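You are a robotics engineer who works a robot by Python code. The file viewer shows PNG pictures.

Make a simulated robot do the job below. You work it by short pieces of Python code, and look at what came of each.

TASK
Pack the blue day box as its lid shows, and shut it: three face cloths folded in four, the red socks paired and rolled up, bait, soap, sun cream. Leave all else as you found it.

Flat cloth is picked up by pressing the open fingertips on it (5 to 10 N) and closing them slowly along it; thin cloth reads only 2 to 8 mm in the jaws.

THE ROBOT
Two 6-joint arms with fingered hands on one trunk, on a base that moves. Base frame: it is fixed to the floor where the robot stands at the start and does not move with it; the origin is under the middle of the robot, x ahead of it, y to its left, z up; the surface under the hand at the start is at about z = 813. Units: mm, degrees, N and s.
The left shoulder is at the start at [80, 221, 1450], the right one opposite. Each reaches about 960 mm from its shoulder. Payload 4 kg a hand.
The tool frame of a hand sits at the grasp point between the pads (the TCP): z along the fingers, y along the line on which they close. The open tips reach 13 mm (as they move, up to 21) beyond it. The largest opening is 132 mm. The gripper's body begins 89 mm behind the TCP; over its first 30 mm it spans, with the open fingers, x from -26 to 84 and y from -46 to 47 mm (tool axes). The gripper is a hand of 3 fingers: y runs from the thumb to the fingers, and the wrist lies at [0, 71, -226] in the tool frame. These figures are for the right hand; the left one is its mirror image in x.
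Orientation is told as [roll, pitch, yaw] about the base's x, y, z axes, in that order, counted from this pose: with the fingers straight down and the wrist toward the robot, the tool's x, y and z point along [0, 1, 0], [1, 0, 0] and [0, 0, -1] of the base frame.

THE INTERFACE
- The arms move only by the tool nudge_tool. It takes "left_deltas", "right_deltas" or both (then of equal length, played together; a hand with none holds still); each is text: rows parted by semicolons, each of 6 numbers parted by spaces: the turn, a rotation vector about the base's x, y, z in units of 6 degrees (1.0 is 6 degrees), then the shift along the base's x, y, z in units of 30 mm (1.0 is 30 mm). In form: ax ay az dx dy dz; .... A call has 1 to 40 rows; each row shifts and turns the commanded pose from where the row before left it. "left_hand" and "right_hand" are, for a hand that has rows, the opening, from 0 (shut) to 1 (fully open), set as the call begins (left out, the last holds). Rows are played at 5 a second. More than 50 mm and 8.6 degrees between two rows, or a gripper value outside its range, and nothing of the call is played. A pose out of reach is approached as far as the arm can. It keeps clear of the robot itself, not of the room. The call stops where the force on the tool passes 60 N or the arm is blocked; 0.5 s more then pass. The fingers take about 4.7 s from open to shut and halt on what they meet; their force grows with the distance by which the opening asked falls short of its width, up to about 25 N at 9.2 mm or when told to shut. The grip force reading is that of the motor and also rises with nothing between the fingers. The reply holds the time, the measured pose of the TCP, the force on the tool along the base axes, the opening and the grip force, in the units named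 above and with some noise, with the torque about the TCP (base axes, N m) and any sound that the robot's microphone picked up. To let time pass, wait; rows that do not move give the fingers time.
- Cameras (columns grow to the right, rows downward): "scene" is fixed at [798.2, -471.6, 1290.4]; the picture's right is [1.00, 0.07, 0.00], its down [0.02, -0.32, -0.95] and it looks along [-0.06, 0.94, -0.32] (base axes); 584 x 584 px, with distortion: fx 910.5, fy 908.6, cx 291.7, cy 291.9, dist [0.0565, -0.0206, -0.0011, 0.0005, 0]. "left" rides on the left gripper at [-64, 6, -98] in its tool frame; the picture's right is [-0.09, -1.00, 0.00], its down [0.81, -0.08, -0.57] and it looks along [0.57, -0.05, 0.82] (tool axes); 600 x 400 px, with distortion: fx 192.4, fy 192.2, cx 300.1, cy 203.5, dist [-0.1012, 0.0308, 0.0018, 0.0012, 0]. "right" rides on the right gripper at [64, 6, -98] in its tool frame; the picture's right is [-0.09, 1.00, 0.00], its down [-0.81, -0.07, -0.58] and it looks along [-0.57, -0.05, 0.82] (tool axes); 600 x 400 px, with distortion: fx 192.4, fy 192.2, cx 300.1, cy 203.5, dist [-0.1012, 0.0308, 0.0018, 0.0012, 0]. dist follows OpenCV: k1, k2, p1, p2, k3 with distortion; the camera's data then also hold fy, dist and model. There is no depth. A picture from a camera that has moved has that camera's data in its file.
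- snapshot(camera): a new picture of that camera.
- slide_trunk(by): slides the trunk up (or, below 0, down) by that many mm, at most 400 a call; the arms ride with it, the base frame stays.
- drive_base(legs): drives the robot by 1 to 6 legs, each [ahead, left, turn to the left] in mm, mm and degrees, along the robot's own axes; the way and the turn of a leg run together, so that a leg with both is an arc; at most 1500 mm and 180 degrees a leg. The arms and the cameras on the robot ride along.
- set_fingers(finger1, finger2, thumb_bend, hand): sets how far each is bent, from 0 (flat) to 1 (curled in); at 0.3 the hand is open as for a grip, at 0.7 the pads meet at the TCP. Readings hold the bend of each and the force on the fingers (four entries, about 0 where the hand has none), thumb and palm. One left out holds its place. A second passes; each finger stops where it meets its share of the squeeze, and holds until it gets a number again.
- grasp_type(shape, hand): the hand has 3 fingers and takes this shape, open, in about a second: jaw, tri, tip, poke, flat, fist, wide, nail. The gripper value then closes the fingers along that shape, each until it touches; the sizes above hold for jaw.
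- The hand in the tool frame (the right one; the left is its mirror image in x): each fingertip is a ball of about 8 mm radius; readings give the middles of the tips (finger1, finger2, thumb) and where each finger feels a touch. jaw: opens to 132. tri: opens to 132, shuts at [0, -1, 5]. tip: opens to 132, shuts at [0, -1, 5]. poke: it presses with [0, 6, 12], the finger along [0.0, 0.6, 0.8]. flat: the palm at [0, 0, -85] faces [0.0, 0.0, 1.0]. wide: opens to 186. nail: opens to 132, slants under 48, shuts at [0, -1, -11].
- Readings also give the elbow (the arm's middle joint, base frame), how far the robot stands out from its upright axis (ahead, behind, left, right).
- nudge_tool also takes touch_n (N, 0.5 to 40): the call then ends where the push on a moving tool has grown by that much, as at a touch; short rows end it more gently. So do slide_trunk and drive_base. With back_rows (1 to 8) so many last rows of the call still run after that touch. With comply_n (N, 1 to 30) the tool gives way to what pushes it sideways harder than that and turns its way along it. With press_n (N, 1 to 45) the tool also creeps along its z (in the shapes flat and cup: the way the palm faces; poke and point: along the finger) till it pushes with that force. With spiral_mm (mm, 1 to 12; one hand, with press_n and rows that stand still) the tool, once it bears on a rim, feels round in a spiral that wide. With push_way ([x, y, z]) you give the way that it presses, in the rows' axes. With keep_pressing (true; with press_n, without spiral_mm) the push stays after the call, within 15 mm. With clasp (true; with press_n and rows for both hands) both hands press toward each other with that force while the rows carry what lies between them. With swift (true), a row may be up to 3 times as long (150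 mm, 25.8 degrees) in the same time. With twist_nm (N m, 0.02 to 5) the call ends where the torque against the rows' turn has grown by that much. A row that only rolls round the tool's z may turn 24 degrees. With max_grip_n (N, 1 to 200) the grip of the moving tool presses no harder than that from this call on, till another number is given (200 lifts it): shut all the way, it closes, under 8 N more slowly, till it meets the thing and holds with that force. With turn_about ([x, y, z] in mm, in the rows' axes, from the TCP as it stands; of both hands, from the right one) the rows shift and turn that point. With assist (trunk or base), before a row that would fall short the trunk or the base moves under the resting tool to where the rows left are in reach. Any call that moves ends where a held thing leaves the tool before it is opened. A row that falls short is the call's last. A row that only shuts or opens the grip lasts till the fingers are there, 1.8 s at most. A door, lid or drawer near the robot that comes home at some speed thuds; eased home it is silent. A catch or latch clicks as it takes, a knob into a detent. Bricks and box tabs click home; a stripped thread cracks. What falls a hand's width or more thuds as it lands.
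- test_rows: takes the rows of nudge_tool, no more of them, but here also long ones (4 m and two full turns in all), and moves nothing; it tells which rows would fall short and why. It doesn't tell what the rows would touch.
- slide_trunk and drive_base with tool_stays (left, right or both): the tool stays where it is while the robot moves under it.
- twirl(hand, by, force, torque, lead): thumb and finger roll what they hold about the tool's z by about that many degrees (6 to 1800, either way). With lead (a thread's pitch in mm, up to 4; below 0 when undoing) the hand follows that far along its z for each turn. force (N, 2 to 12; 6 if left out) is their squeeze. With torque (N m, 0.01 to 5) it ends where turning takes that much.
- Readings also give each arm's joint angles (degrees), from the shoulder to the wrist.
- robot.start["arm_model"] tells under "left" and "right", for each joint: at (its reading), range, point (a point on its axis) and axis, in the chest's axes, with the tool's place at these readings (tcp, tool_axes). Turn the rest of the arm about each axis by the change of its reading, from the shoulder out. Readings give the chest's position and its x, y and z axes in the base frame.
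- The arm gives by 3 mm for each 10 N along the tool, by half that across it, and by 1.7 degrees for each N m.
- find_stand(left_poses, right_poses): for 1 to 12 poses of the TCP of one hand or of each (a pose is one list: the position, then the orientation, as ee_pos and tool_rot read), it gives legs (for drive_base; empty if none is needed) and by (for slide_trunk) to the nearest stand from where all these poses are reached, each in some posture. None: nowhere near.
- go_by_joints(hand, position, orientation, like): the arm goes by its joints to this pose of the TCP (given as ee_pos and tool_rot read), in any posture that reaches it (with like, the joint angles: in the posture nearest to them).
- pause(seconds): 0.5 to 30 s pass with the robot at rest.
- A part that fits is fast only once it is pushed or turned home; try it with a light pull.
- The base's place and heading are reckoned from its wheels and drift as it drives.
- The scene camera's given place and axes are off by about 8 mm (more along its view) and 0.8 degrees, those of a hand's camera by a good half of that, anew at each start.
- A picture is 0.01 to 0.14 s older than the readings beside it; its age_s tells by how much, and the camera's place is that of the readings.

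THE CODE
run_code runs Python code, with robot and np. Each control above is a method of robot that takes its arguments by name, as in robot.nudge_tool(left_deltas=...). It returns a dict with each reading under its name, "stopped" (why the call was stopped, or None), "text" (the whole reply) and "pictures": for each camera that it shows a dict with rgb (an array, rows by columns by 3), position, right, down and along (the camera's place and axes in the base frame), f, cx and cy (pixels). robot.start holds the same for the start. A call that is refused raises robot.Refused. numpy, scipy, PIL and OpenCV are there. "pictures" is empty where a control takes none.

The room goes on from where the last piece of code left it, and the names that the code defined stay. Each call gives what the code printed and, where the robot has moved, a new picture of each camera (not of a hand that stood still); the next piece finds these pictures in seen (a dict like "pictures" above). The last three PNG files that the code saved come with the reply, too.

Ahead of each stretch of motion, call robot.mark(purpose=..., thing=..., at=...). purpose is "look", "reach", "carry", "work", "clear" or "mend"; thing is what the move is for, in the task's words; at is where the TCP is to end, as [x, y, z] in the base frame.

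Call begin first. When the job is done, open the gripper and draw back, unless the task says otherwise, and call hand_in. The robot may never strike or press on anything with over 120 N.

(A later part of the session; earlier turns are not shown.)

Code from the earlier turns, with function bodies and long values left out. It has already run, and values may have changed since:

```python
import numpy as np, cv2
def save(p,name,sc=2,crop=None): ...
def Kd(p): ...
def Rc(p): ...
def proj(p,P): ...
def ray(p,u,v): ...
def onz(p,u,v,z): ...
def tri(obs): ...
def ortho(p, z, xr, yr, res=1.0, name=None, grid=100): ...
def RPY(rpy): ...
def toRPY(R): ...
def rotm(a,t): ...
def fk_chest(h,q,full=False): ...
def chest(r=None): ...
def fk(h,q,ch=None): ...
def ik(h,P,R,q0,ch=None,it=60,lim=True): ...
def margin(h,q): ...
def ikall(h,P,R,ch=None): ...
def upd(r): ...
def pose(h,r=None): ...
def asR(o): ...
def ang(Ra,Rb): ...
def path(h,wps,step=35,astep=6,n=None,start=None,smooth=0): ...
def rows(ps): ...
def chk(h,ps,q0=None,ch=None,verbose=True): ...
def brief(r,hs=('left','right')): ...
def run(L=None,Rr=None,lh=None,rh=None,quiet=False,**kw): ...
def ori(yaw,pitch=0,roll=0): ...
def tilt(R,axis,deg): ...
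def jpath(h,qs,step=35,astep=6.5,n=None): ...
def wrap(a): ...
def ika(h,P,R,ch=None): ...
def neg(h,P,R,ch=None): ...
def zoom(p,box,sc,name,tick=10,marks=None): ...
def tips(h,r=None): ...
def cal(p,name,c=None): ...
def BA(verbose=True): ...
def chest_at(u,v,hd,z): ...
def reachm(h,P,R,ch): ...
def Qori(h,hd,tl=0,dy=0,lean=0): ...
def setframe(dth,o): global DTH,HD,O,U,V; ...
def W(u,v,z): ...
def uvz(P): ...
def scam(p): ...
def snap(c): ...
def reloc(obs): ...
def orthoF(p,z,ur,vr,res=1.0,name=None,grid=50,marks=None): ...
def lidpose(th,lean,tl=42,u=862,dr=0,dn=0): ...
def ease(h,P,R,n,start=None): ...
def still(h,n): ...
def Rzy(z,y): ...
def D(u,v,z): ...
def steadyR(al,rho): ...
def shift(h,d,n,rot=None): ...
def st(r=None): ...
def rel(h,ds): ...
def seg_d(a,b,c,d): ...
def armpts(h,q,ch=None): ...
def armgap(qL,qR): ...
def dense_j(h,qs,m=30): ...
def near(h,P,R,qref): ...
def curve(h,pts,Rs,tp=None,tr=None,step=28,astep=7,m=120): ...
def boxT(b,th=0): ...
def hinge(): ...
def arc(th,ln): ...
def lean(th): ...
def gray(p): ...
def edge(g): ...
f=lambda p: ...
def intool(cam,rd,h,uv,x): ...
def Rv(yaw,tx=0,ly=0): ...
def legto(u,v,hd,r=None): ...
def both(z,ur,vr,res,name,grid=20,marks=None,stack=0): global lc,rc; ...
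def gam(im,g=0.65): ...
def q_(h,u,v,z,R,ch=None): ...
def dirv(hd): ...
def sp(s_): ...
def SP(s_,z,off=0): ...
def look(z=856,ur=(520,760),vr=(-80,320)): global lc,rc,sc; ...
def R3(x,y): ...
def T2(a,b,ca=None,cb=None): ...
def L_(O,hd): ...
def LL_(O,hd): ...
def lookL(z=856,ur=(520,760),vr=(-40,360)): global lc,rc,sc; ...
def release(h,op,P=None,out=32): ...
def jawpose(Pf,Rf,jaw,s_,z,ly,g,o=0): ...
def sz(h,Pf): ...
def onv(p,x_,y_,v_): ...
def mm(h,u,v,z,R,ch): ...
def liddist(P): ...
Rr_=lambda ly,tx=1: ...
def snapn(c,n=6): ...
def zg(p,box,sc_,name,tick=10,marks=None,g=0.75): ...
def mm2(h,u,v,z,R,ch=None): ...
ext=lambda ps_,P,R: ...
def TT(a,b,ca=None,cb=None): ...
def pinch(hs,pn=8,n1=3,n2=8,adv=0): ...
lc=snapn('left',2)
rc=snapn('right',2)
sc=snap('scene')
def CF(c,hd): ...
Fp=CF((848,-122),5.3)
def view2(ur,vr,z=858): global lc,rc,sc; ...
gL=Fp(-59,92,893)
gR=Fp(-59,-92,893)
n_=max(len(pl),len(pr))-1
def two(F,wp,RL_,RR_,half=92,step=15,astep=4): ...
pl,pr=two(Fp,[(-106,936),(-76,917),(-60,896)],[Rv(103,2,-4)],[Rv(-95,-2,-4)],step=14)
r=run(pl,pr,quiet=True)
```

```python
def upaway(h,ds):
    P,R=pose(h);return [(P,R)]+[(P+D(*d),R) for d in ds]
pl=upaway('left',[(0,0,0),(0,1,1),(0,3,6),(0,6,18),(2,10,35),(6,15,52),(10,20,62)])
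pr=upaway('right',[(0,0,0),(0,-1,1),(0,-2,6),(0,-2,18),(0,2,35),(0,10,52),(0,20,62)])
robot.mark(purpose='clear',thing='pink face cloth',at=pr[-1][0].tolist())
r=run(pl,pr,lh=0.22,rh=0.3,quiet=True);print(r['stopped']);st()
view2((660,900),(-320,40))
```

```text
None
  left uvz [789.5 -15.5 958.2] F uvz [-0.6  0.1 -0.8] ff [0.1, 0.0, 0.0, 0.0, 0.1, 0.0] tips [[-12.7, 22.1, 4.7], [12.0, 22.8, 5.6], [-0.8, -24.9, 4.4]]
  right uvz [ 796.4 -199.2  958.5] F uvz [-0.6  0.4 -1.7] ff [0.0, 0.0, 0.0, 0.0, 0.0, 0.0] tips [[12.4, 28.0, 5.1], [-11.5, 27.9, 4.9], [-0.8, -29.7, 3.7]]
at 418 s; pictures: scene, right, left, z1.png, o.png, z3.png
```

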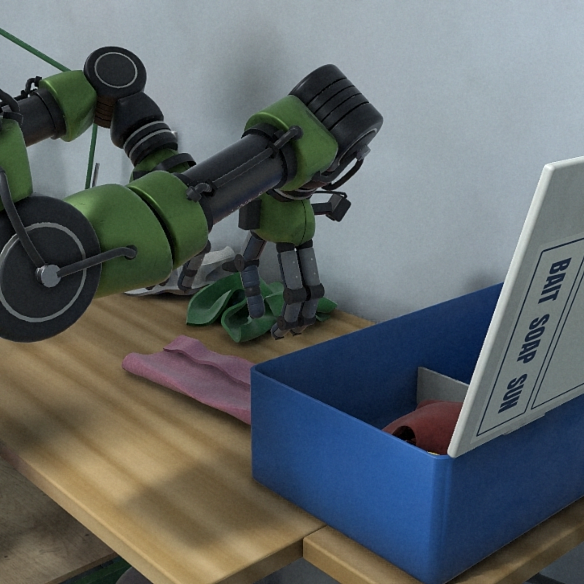

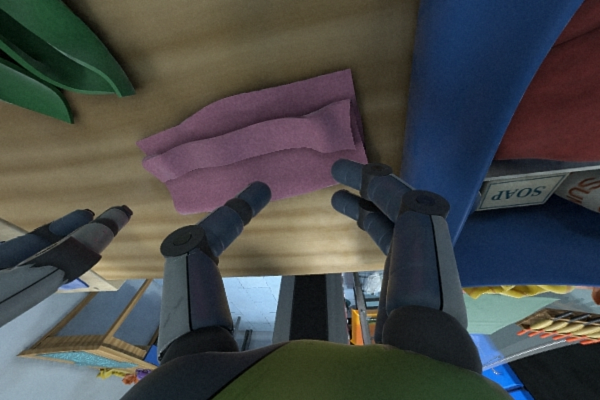

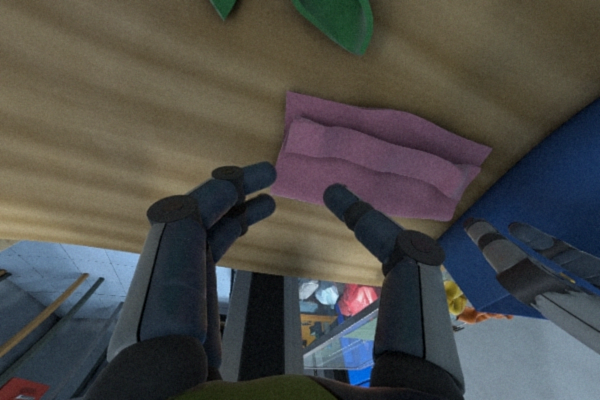

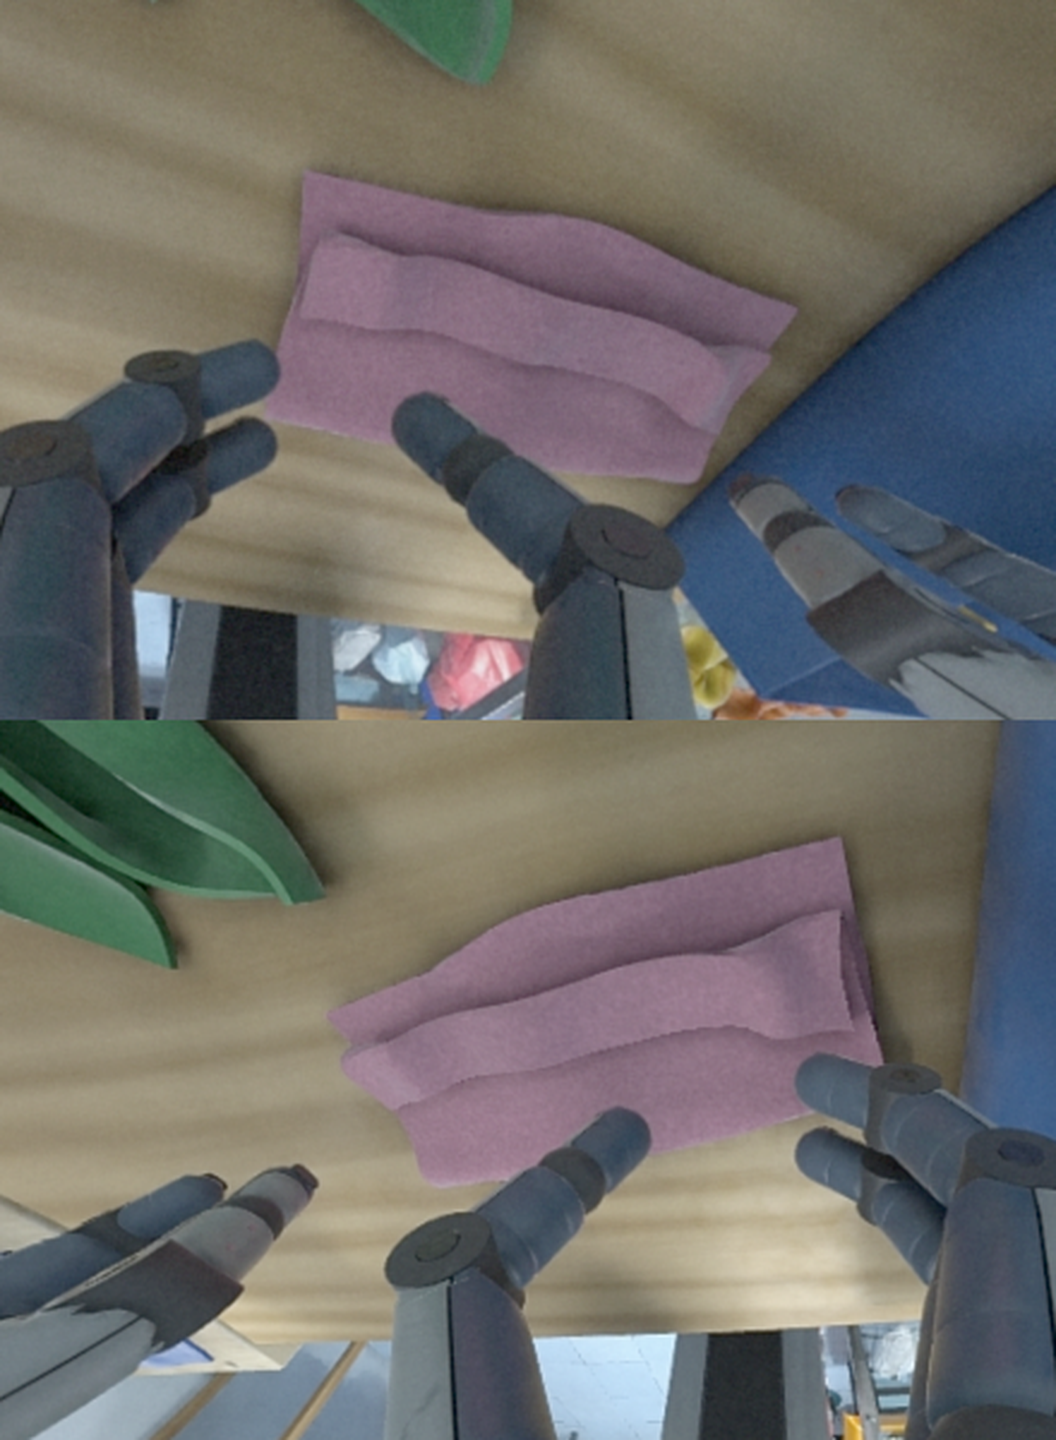

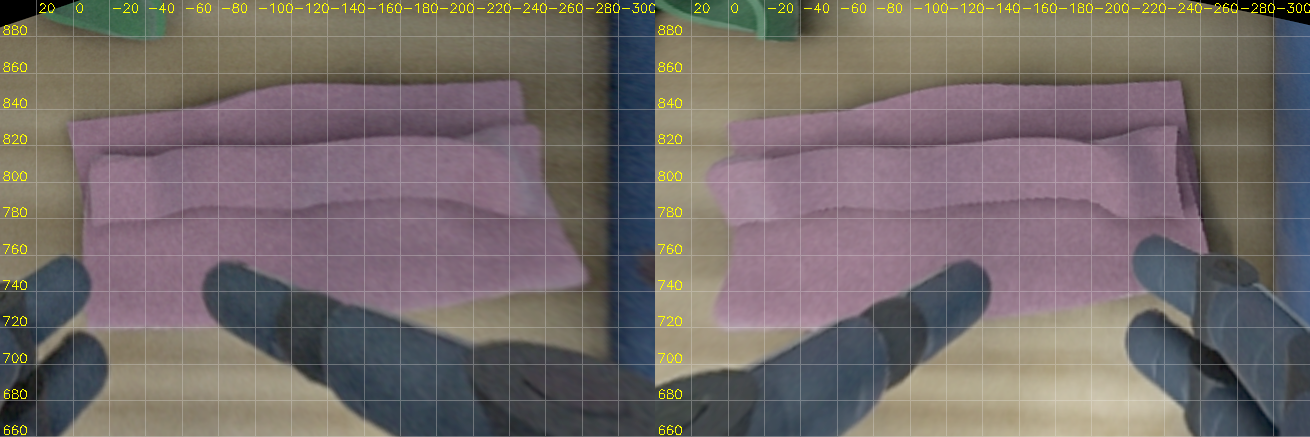

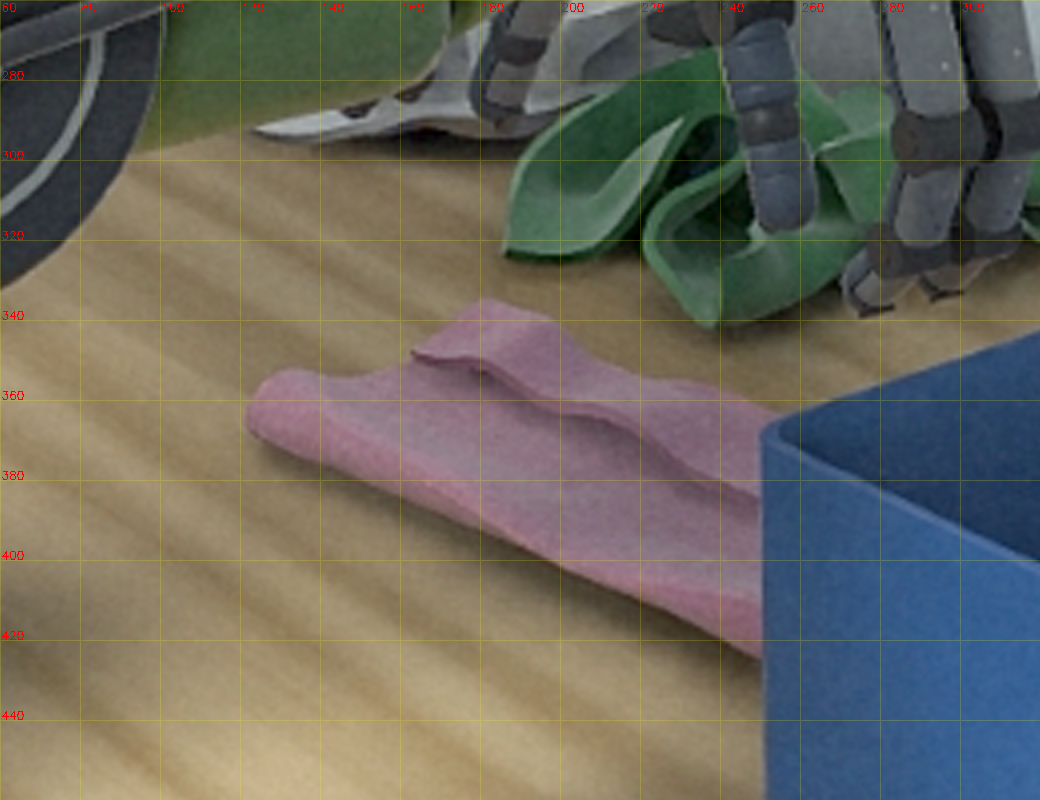

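```python
zg(lc,(265,80,505,230),5,'z1.png',tick=10)
zg(rc,(125,55,385,225),5,'z2.png',tick=10)
def L2px(x_,y_):return (160+x_/2.4,20+y_/2.4)
def R2px(x_,y_):return (x_/2.4,20+(y_-720)/2.4)
print('flap L corner',TT(L2px(298,321),R2px(394,1109)),T2((163,349),L2px(298,321),sc,lc))
print('flap R corner',TT(L2px(712,434),R2px(855,1030)))
print('far L',TT(L2px(304,171),R2px(328,1016)),'far R',TT(L2px(797,309),R2px(840,838)))
print('curl R',TT(L2px(770,355),R2px(841,912)))
```

```text
flap L corner ([777.0, -11.0, 865.0], [1.0, 1.0]) (array([778.7, -11.6, 866.5]), [1.9, 1.9])
flap R corner ([783.0, -250.0, 867.0], [0.1, 0.1])
far L ([831.0, 3.0, 855.0], [0.9, 0.9]) far R ([855.0, -249.0, 855.0], [0.3, 0.3])
curl R ([831.0, -247.0, 863.0], [0.8, 0.8])
at 418 s; pictures: z1.png, z2.png
```

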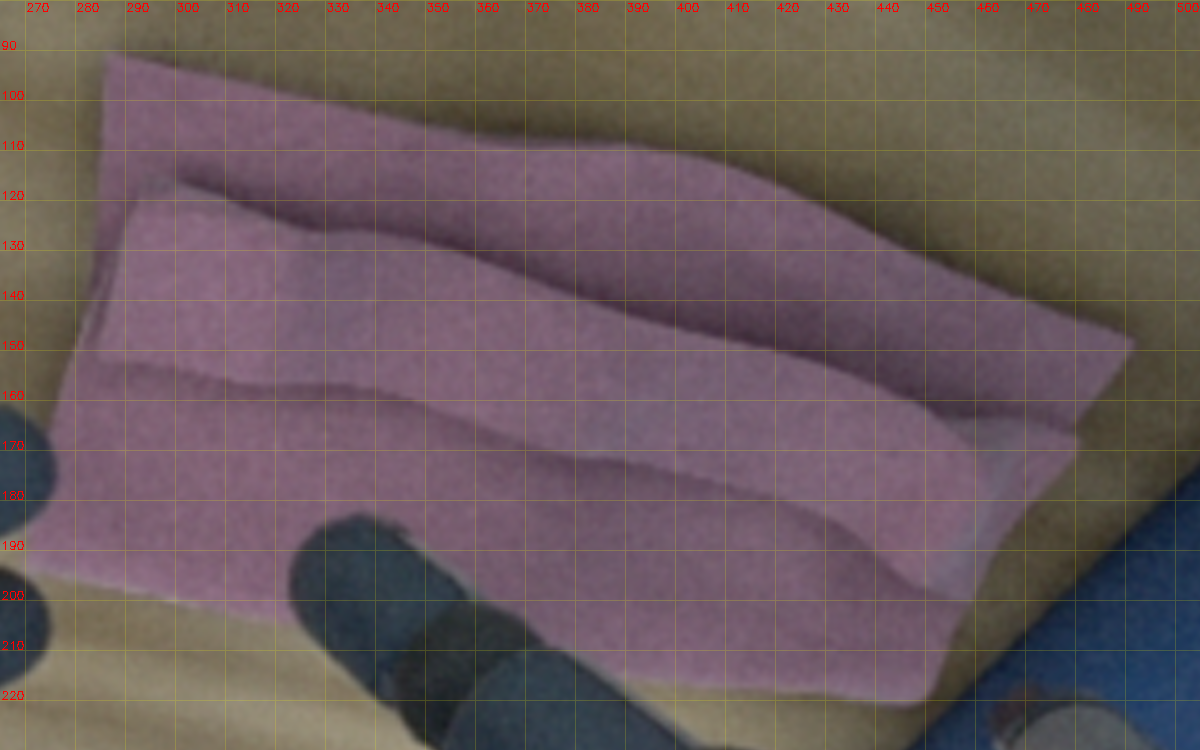

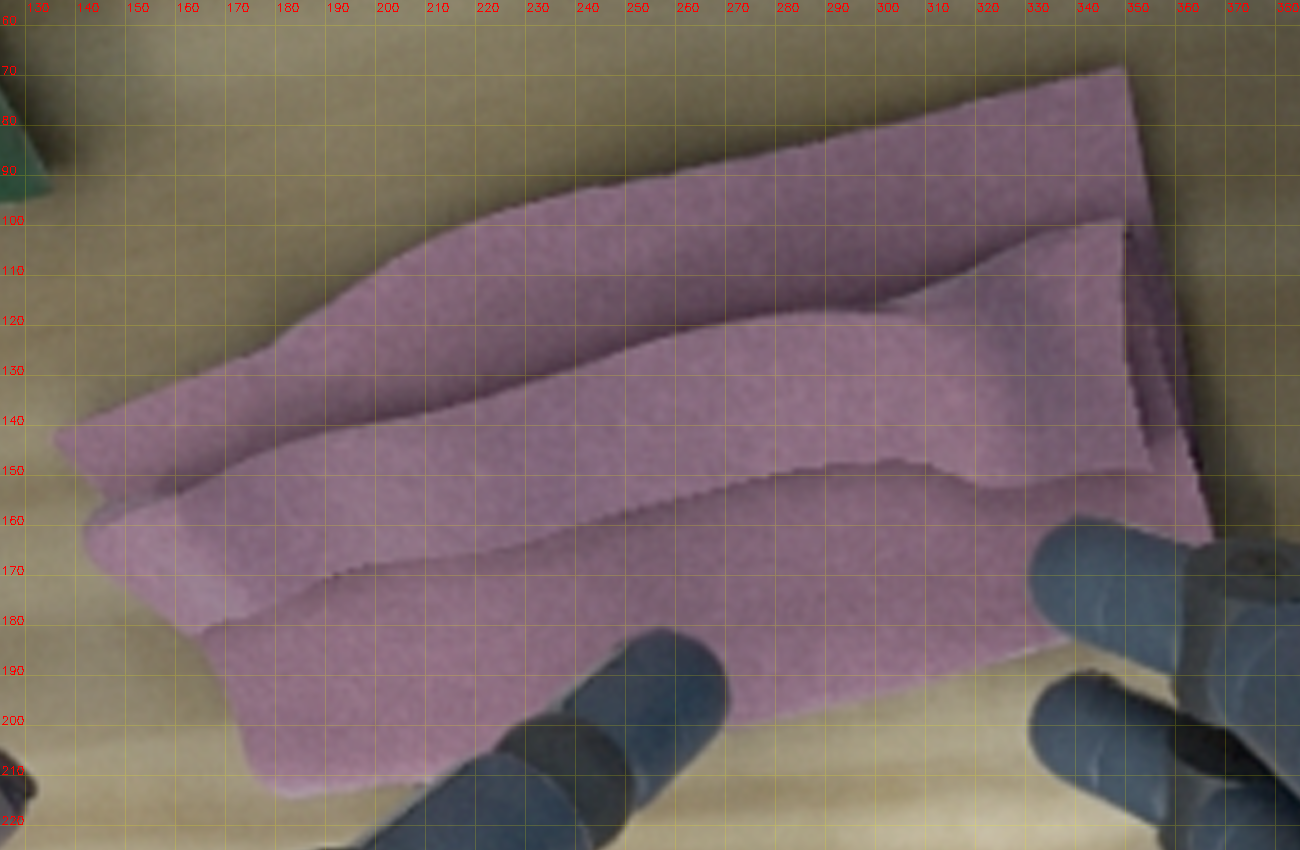

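```python
def curvetri(ca,pa,cb,pb,zs=np.arange(850,930,0.25)):
    pb=np.array(pb,float);tt=np.linspace(0,len(pb)-1,400);cbv=np.stack([np.interp(tt,np.arange(len(pb)),pb[:,k]) for k in(0,1)],1)
    out=[]
    for px in pa:
        Ps=np.array([onz(ca,*px,z_) for z_ in zs]);uv_=proj(cb,Ps)
        dd_=np.linalg.norm(uv_[:,None]-cbv[None],axis=2).min(1);i=np.nanargmin(dd_);out.append((uvz(Ps[i]).round(0).tolist(),round(float(dd_[i]),1)))
    return out
eS=[(163,349),(178,350),(190,357),(200,362),(213,365),(222,371),(232,379),(250,385)]
eL=[(284,152),(300,154),(315,157),(330,157),(345,159),(360,164),(375,170),(395,173),(410,177),(425,181),(440,191),(457,200)]
for o_ in curvetri(sc,eS,lc,eL):print(o_)
print('peak')
for px in[(182,335),(196,339),(207,349),(218,354),(235,356),(250,361)]:
    print(px,[uvz(onz(sc,*px,z_)).round(0).tolist() for z_ in(860,870,880)])
sc=snapn('scene',8);zg(sc,(110,320,260,430),8,'z3.png',tick=10,g=0.9)
```

```text
([780.0, -14.0, 866.0], 0.2)
([785.0, -39.0, 872.0], 0.2)
([788.0, -59.0, 868.0], 0.1)
([790.0, -77.0, 866.0], 0.1)
([790.0, -103.0, 870.0], 0.1)
([790.0, -120.0, 868.0], 0.3)
([791.0, -138.0, 864.0], 0.1)
([793.0, -167.0, 865.0], 0.1)
peak
(182, 335) [[835.0, 24.0, 860.0], [820.0, 3.0, 870.0], [805.0, -19.0, 880.0]]
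(196, 339) [[840.0, 0.0, 860.0], [825.0, -21.0, 870.0], [810.0, -41.0, 880.0]]
(207, 349) [[830.0, -37.0, 860.0], [815.0, -57.0, 870.0], [801.0, -77.0, 880.0]]
(218, 354) [[830.0, -60.0, 860.0], [816.0, -79.0, 870.0], [801.0, -98.0, 880.0]]
(235, 356) [[842.0, -79.0, 860.0], [827.0, -98.0, 870.0], [812.0, -117.0, 880.0]]
(250, 361) [[846.0, -103.0, 860.0], [831.0, -122.0, 870.0], [816.0, -140.0, 880.0]]
at 418 s; pictures: z3.png
```

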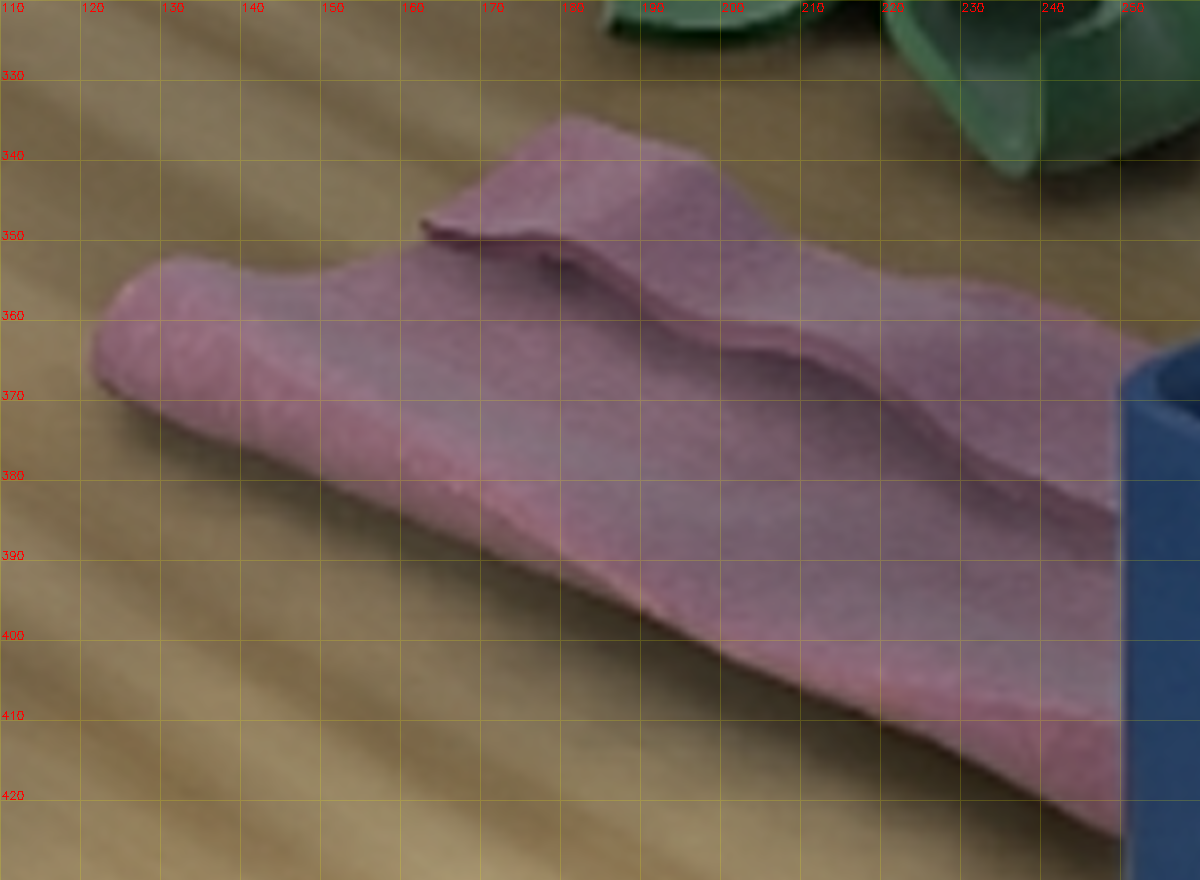

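```python
print(uvz(onz(rc,305,147,873)))
RLb=Rv(92,0,0);RRb=Rv(-90,0,0)
def thumbat(h,u_,v_,z_,R,gap):
    return (W(u_,v_,z_)-R@np.array([0,-(gap/2+9.3),4.0]),R)
wl=[thumbat('left',*p_,RLb,40) for p_ in[(770,-40,905),(768,-40,872),(785,-40,870),(810,-39,871),(835,-37,872),(857,-35,872)]]
wr=[thumbat('right',*p_,RRb,46) for p_ in[(775,-198,905),(772,-202,872),(790,-202,870),(818,-201,871),(848,-200,872),(878,-198,872)]]
pl=path('left',wl[:2],n=6)+path('left',wl[2:],n=8,start=wl[1])[1:]
pr=path('right',wr[:2],n=6)+path('right',wr[2:],n=8,start=wr[1])[1:]
chk('left',pl);chk('right',pr)
robot.mark(purpose='mend',thing='pink face cloth (turn out the curled edge)',at=pr[-1][0].tolist())
r=run(pl,pr,lh=0.3,rh=0.35,quiet=True);print(r['stopped']);st()
view2((680,920),(-320,40))
```

```text
[ 795.5 -199.3  873. ]
left n 14 err 0.0 margin 23.5 maxdj 3.4 end q [ -9.3  27.4   0.   59.8  40.  -82.8  94.4]
right n 14 err 0.0 margin 17.7 maxdj 4.1 end q [  1.4  26.7   0.   61.   40.  -87.1  90. ]
None
  left uvz [856.1  -6.2 875.5] F uvz [-0.6  0.2 -0.4] ff [0.1, 0.0, 0.1, 0.1, 0.1, 0.0] tips [[-12.3, 27.3, 4.7], [11.4, 26.8, 4.9], [-0.7, -28.8, 3.9]]
  right uvz [ 878.4 -230.1  875.5] F uvz [ 0.7  1.  -1.1] ff [0.0, 0.1, 0.0, 0.0, 0.1, 0.0] tips [[11.8, 31.1, 5.9], [-11.8, 31.4, 5.2], [-0.1, -32.3, 4.0]]
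at 421 s; pictures: scene, right, left, z1.png, o.png, z3.png
```

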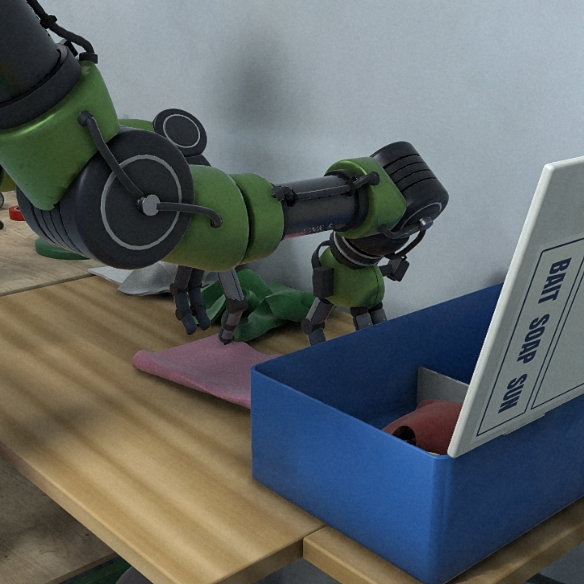

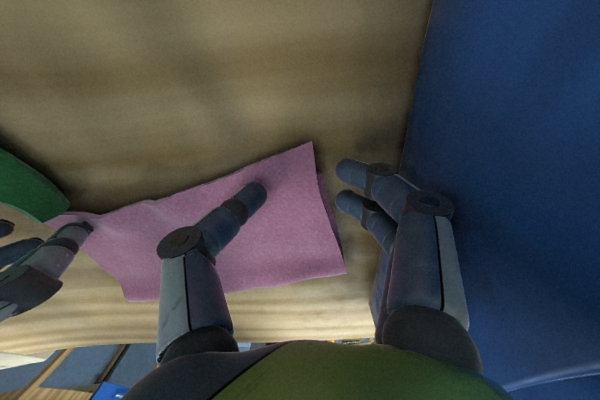

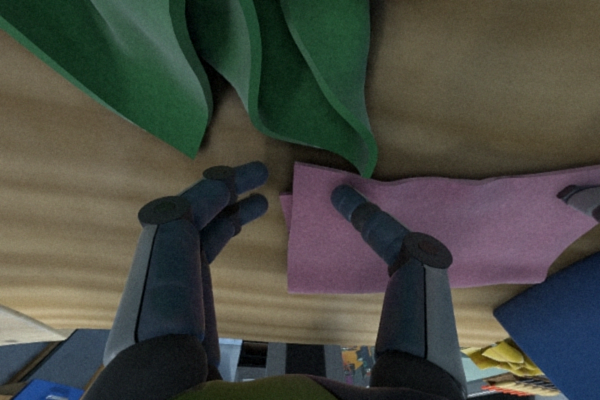

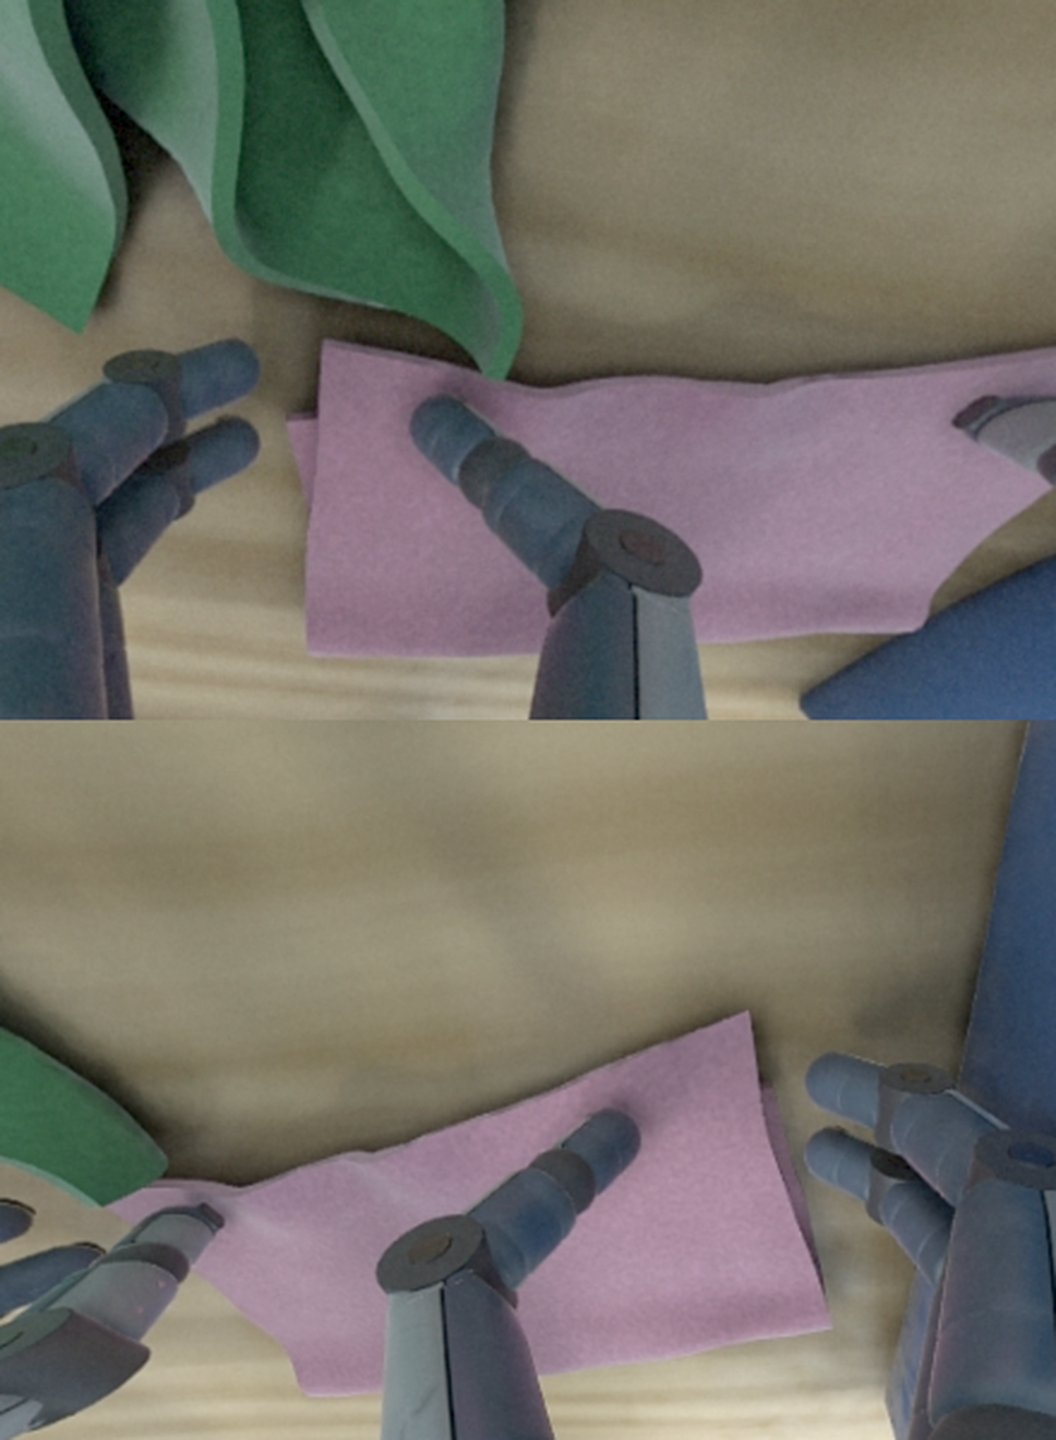

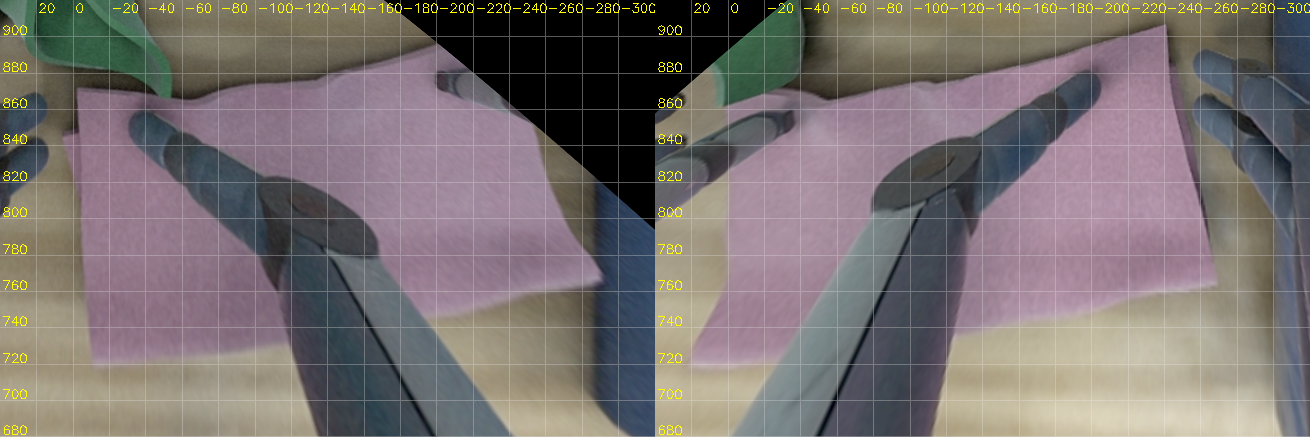

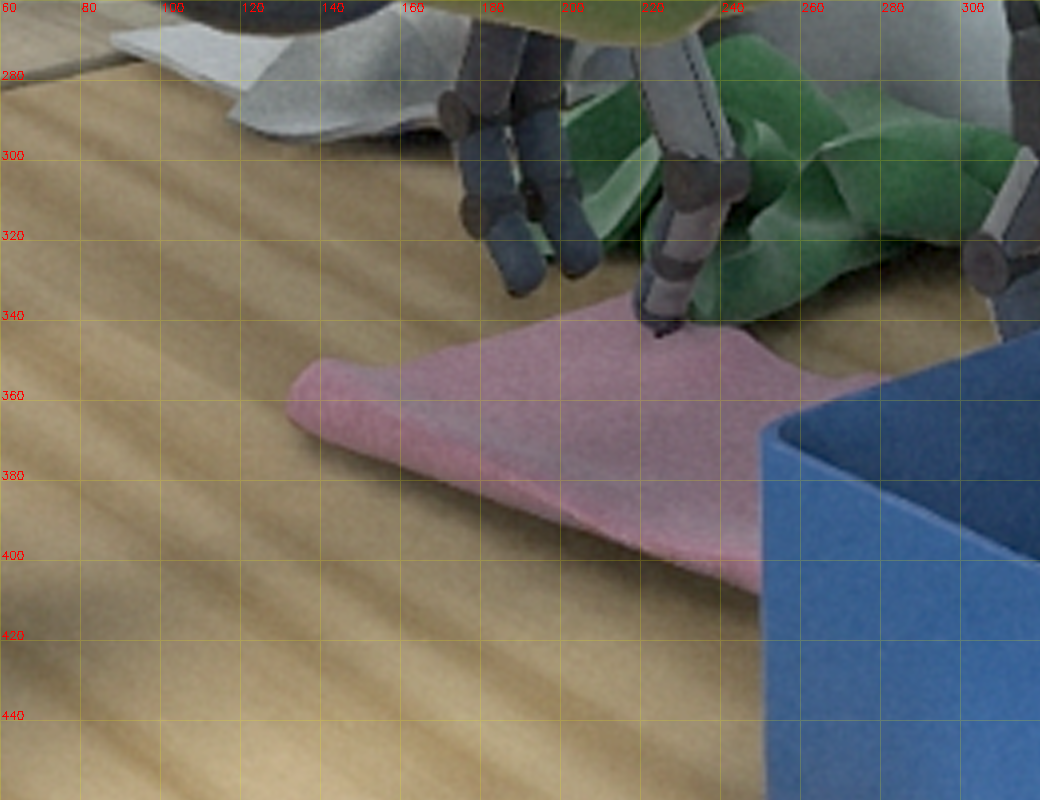

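```python
gR=W(812,-129,900)
pr=curve('right',[W(876,-228,895),W(845,-180,915),gR],[Rv(-83,8,0)],step=20,astep=4)
pl=curve('left',[W(852,-4,897),W(835,40,935),W(830,110,960)],[Rv(100,-14,-4)],step=20,astep=4)
n_=max(len(pl),len(pr))-1;pl=path('left',pl[1:],n=n_);pr=path('right',pr[1:],n=n_)
QL=chk('left',pl);QR=chk('right',pr);print([round(armgap(a,b)) for a,b in zip(QL,QR)])
robot.mark(purpose='reach',thing='pink face cloth (second fold)',at=W(812,-129,870).tolist())
r=run(pl,pr,lh=0.22,rh=0.34,quiet=True);print(r['stopped']);st()
view2((700,930),(-320,40))
print([q_('right',992,v_,z_,Rv(-90,tx_,ly_)) for v_,z_,tx_,ly_ in[(-372,885,17,0),(-372,885,20,0),(-480,985,15,18),(-305,1115,15,10),(-450,1100,15,18)]])
```

```text
left n 8 err 0.0 margin 24.5 maxdj 7.4 end q [  4.7  12.4   0.   94.1  43.5 -90.5  93.1]
right n 8 err 0.0 margin 23.7 maxdj 5.3 end q [-11.   13.4   0.   84.4  38.7 -85.2  95.5]
[225, 225, 223, 224, 225, 226, 230, 235, 241]
None
  left uvz [830.1 110.3 960. ] F uvz [-0.3  0.2  0.4] ff [0.1, 0.1, 0.0, 0.0, 0.1, 0.0] tips [[-12.6, 22.6, 4.8], [12.4, 21.3, 4.5], [-0.2, -23.4, 3.7]]
  right uvz [ 812.  -128.7  900. ] F uvz [ 0.9  0.  -1.1] ff [0.0, 0.0, 0.0, 0.0, 0.1, 0.0] tips [[11.8, 31.1, 5.9], [-11.8, 31.4, 5.2], [-0.1, -32.3, 4.0]]
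[([15, 42, 0, 34, 44, -75, 60], 32), ([15, 39, 0, 40, 45, -75, 60], 38), ([18, 40, 0, 57, 25, -88, 73], 27), ([5, 41, 0, 77, 31, -102, 95], 13), ([16, 43, 0, 72, 25, -103, 83], 12)]
at 424 s; pictures: scene, right, left, z1.png, o.png, z3.png
```

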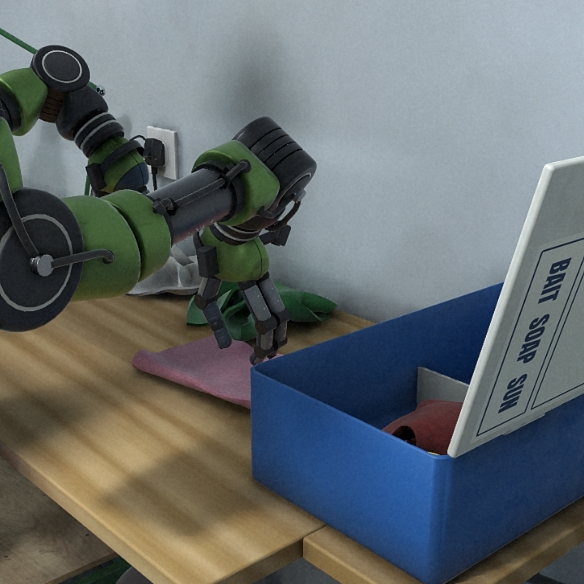

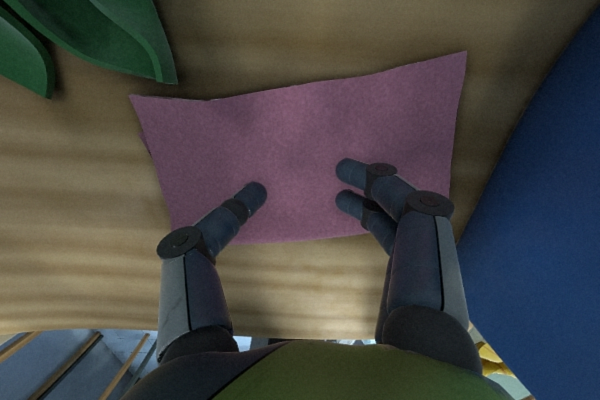

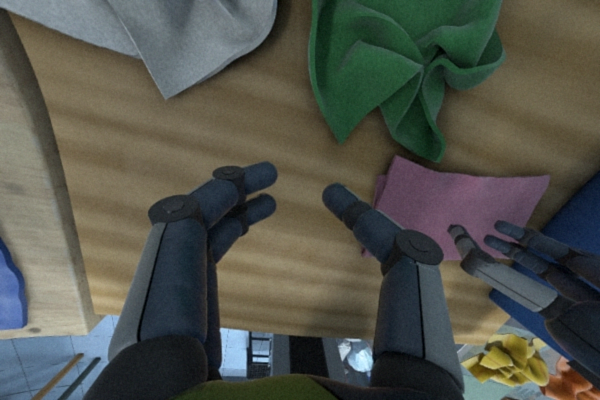

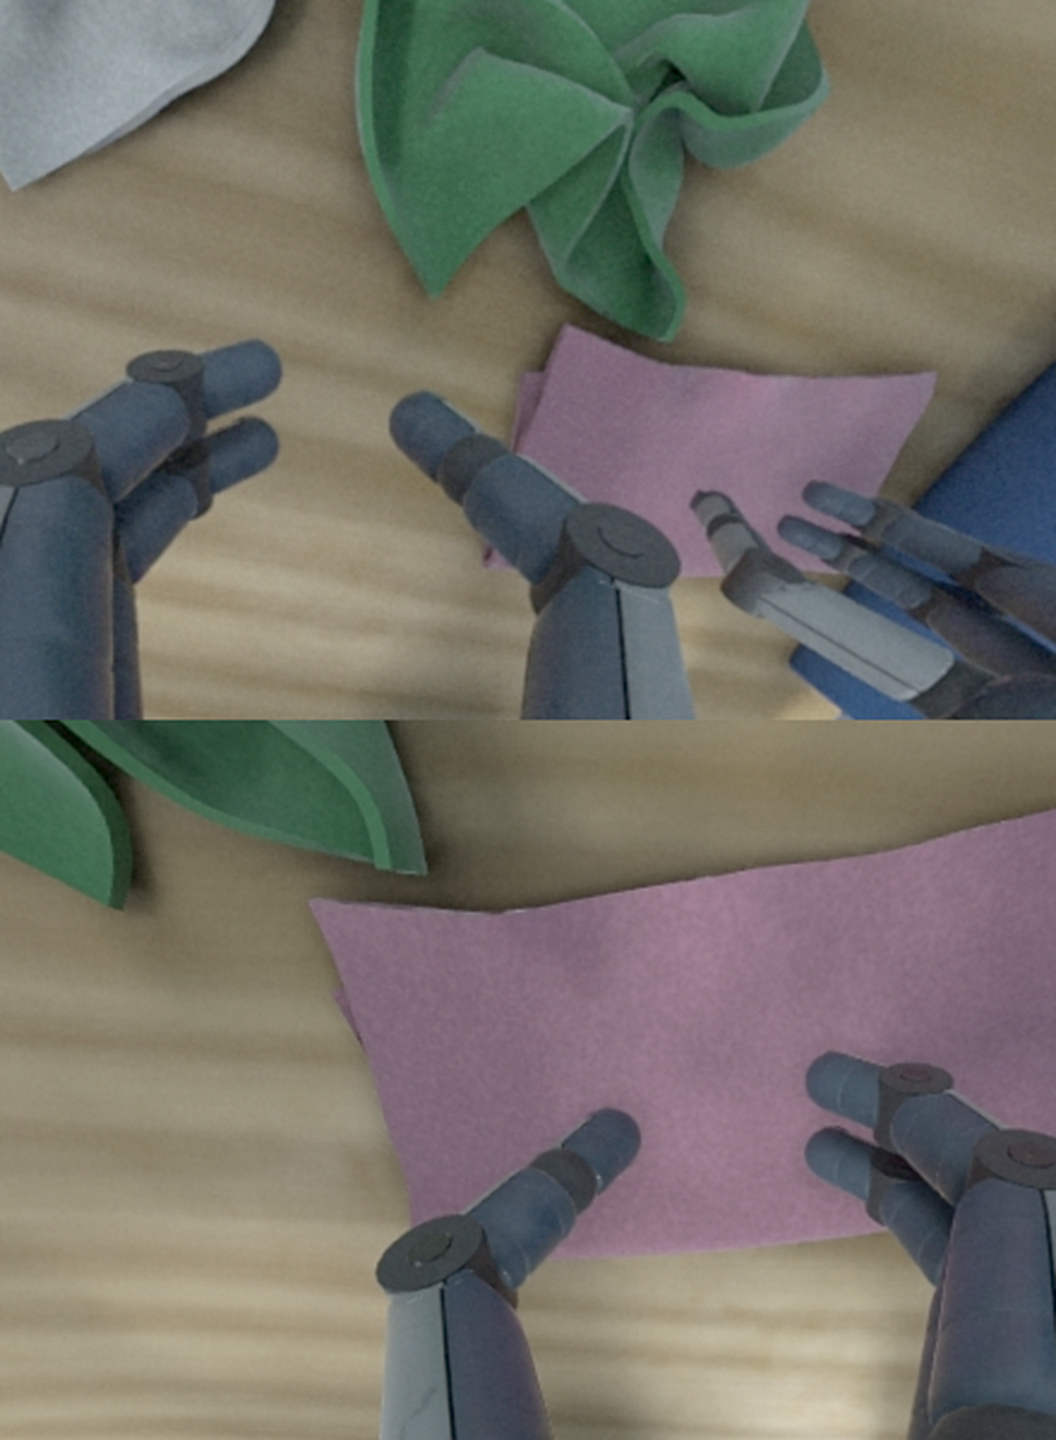

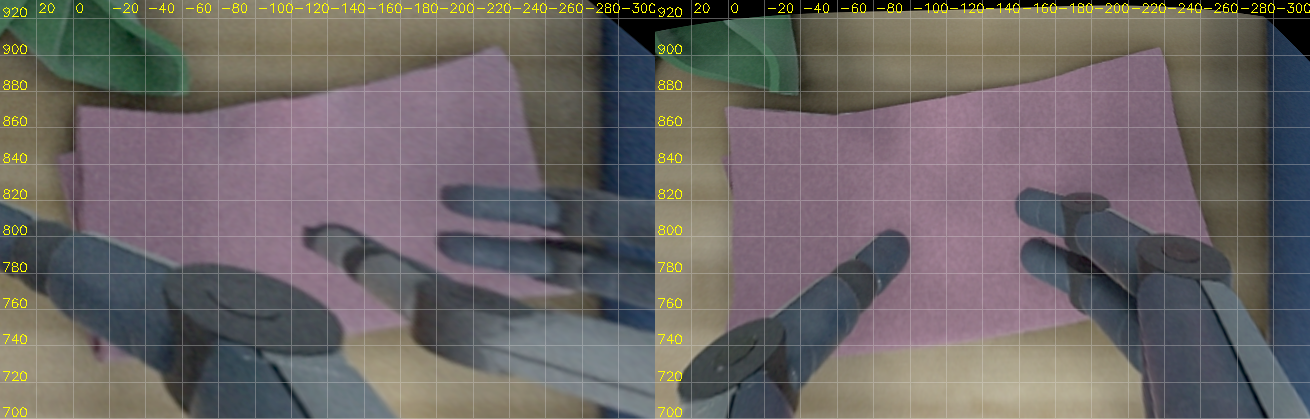

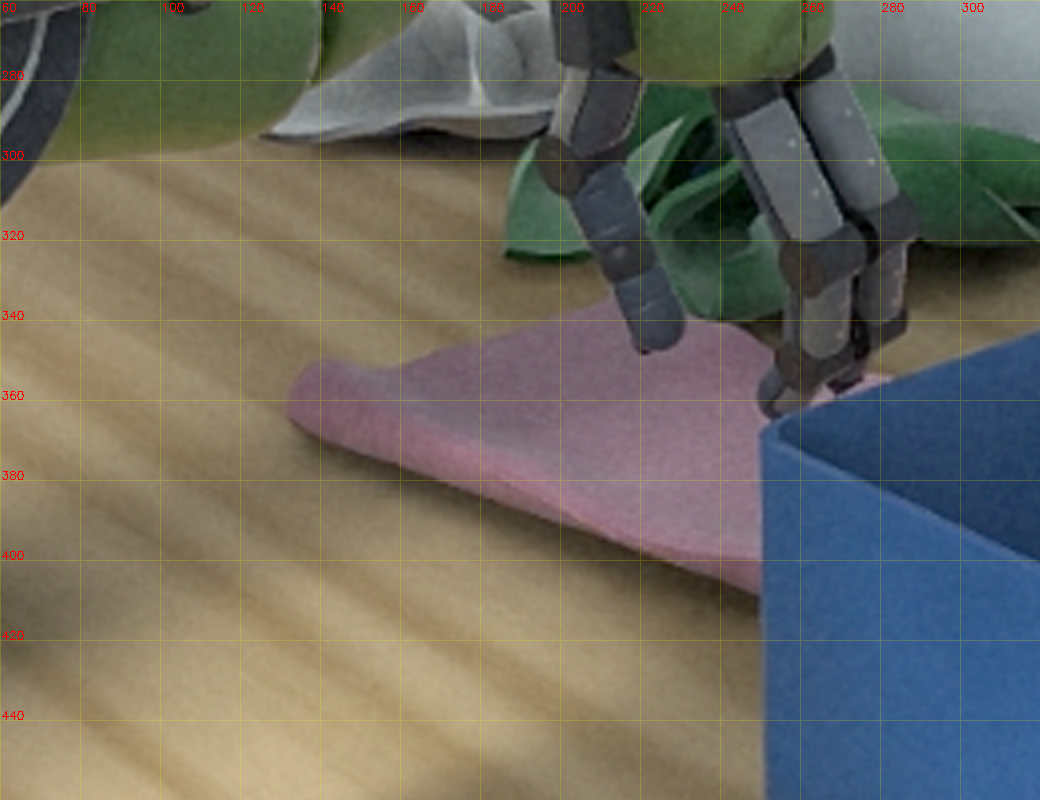

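```python
pr=path('right',[(W(813,-128.5,874),Rv(-83,7,0))],n=3)
r=run(None,pr,quiet=True)
r=pinch('right',pn=10,n1=3,n2=10)
view2((700,930),(-320,40))
```

```text
pressed [('right', [813.3, -128.6, 870.0])] None
t 430.4 stopped: None
right pos [649.1, 506.2, 868.5] rot [7.5, -0.1, -36.0] F [0.4, -2.8, 9.3] gap 12.0 grip 25.2 q [-11.0, 13.9, 0.0, 78.8, 39.0, -81.4, 92.7]
  left uvz [829.5 110.2 960.5] F uvz [-0.6 -0.   0.6] ff [0.0, 0.0, 0.0, 0.1, 0.0, 0.0] tips [[-12.6, 22.6, 4.8], [12.4, 21.3, 4.5], [-0.2, -23.4, 3.7]]
  right uvz [ 815.1 -128.6  868.5] F uvz [-1.6 -1.2  8.5] ff [0.1, 0.1, 0.0, 0.0, 0.0, 0.0] tips [[12.4, 7.8, 4.5], [-12.4, 11.1, 3.1], [-0.1, -11.8, 2.3]]
at 431 s; pictures: scene, right, z1.png, o.png, z3.png
```

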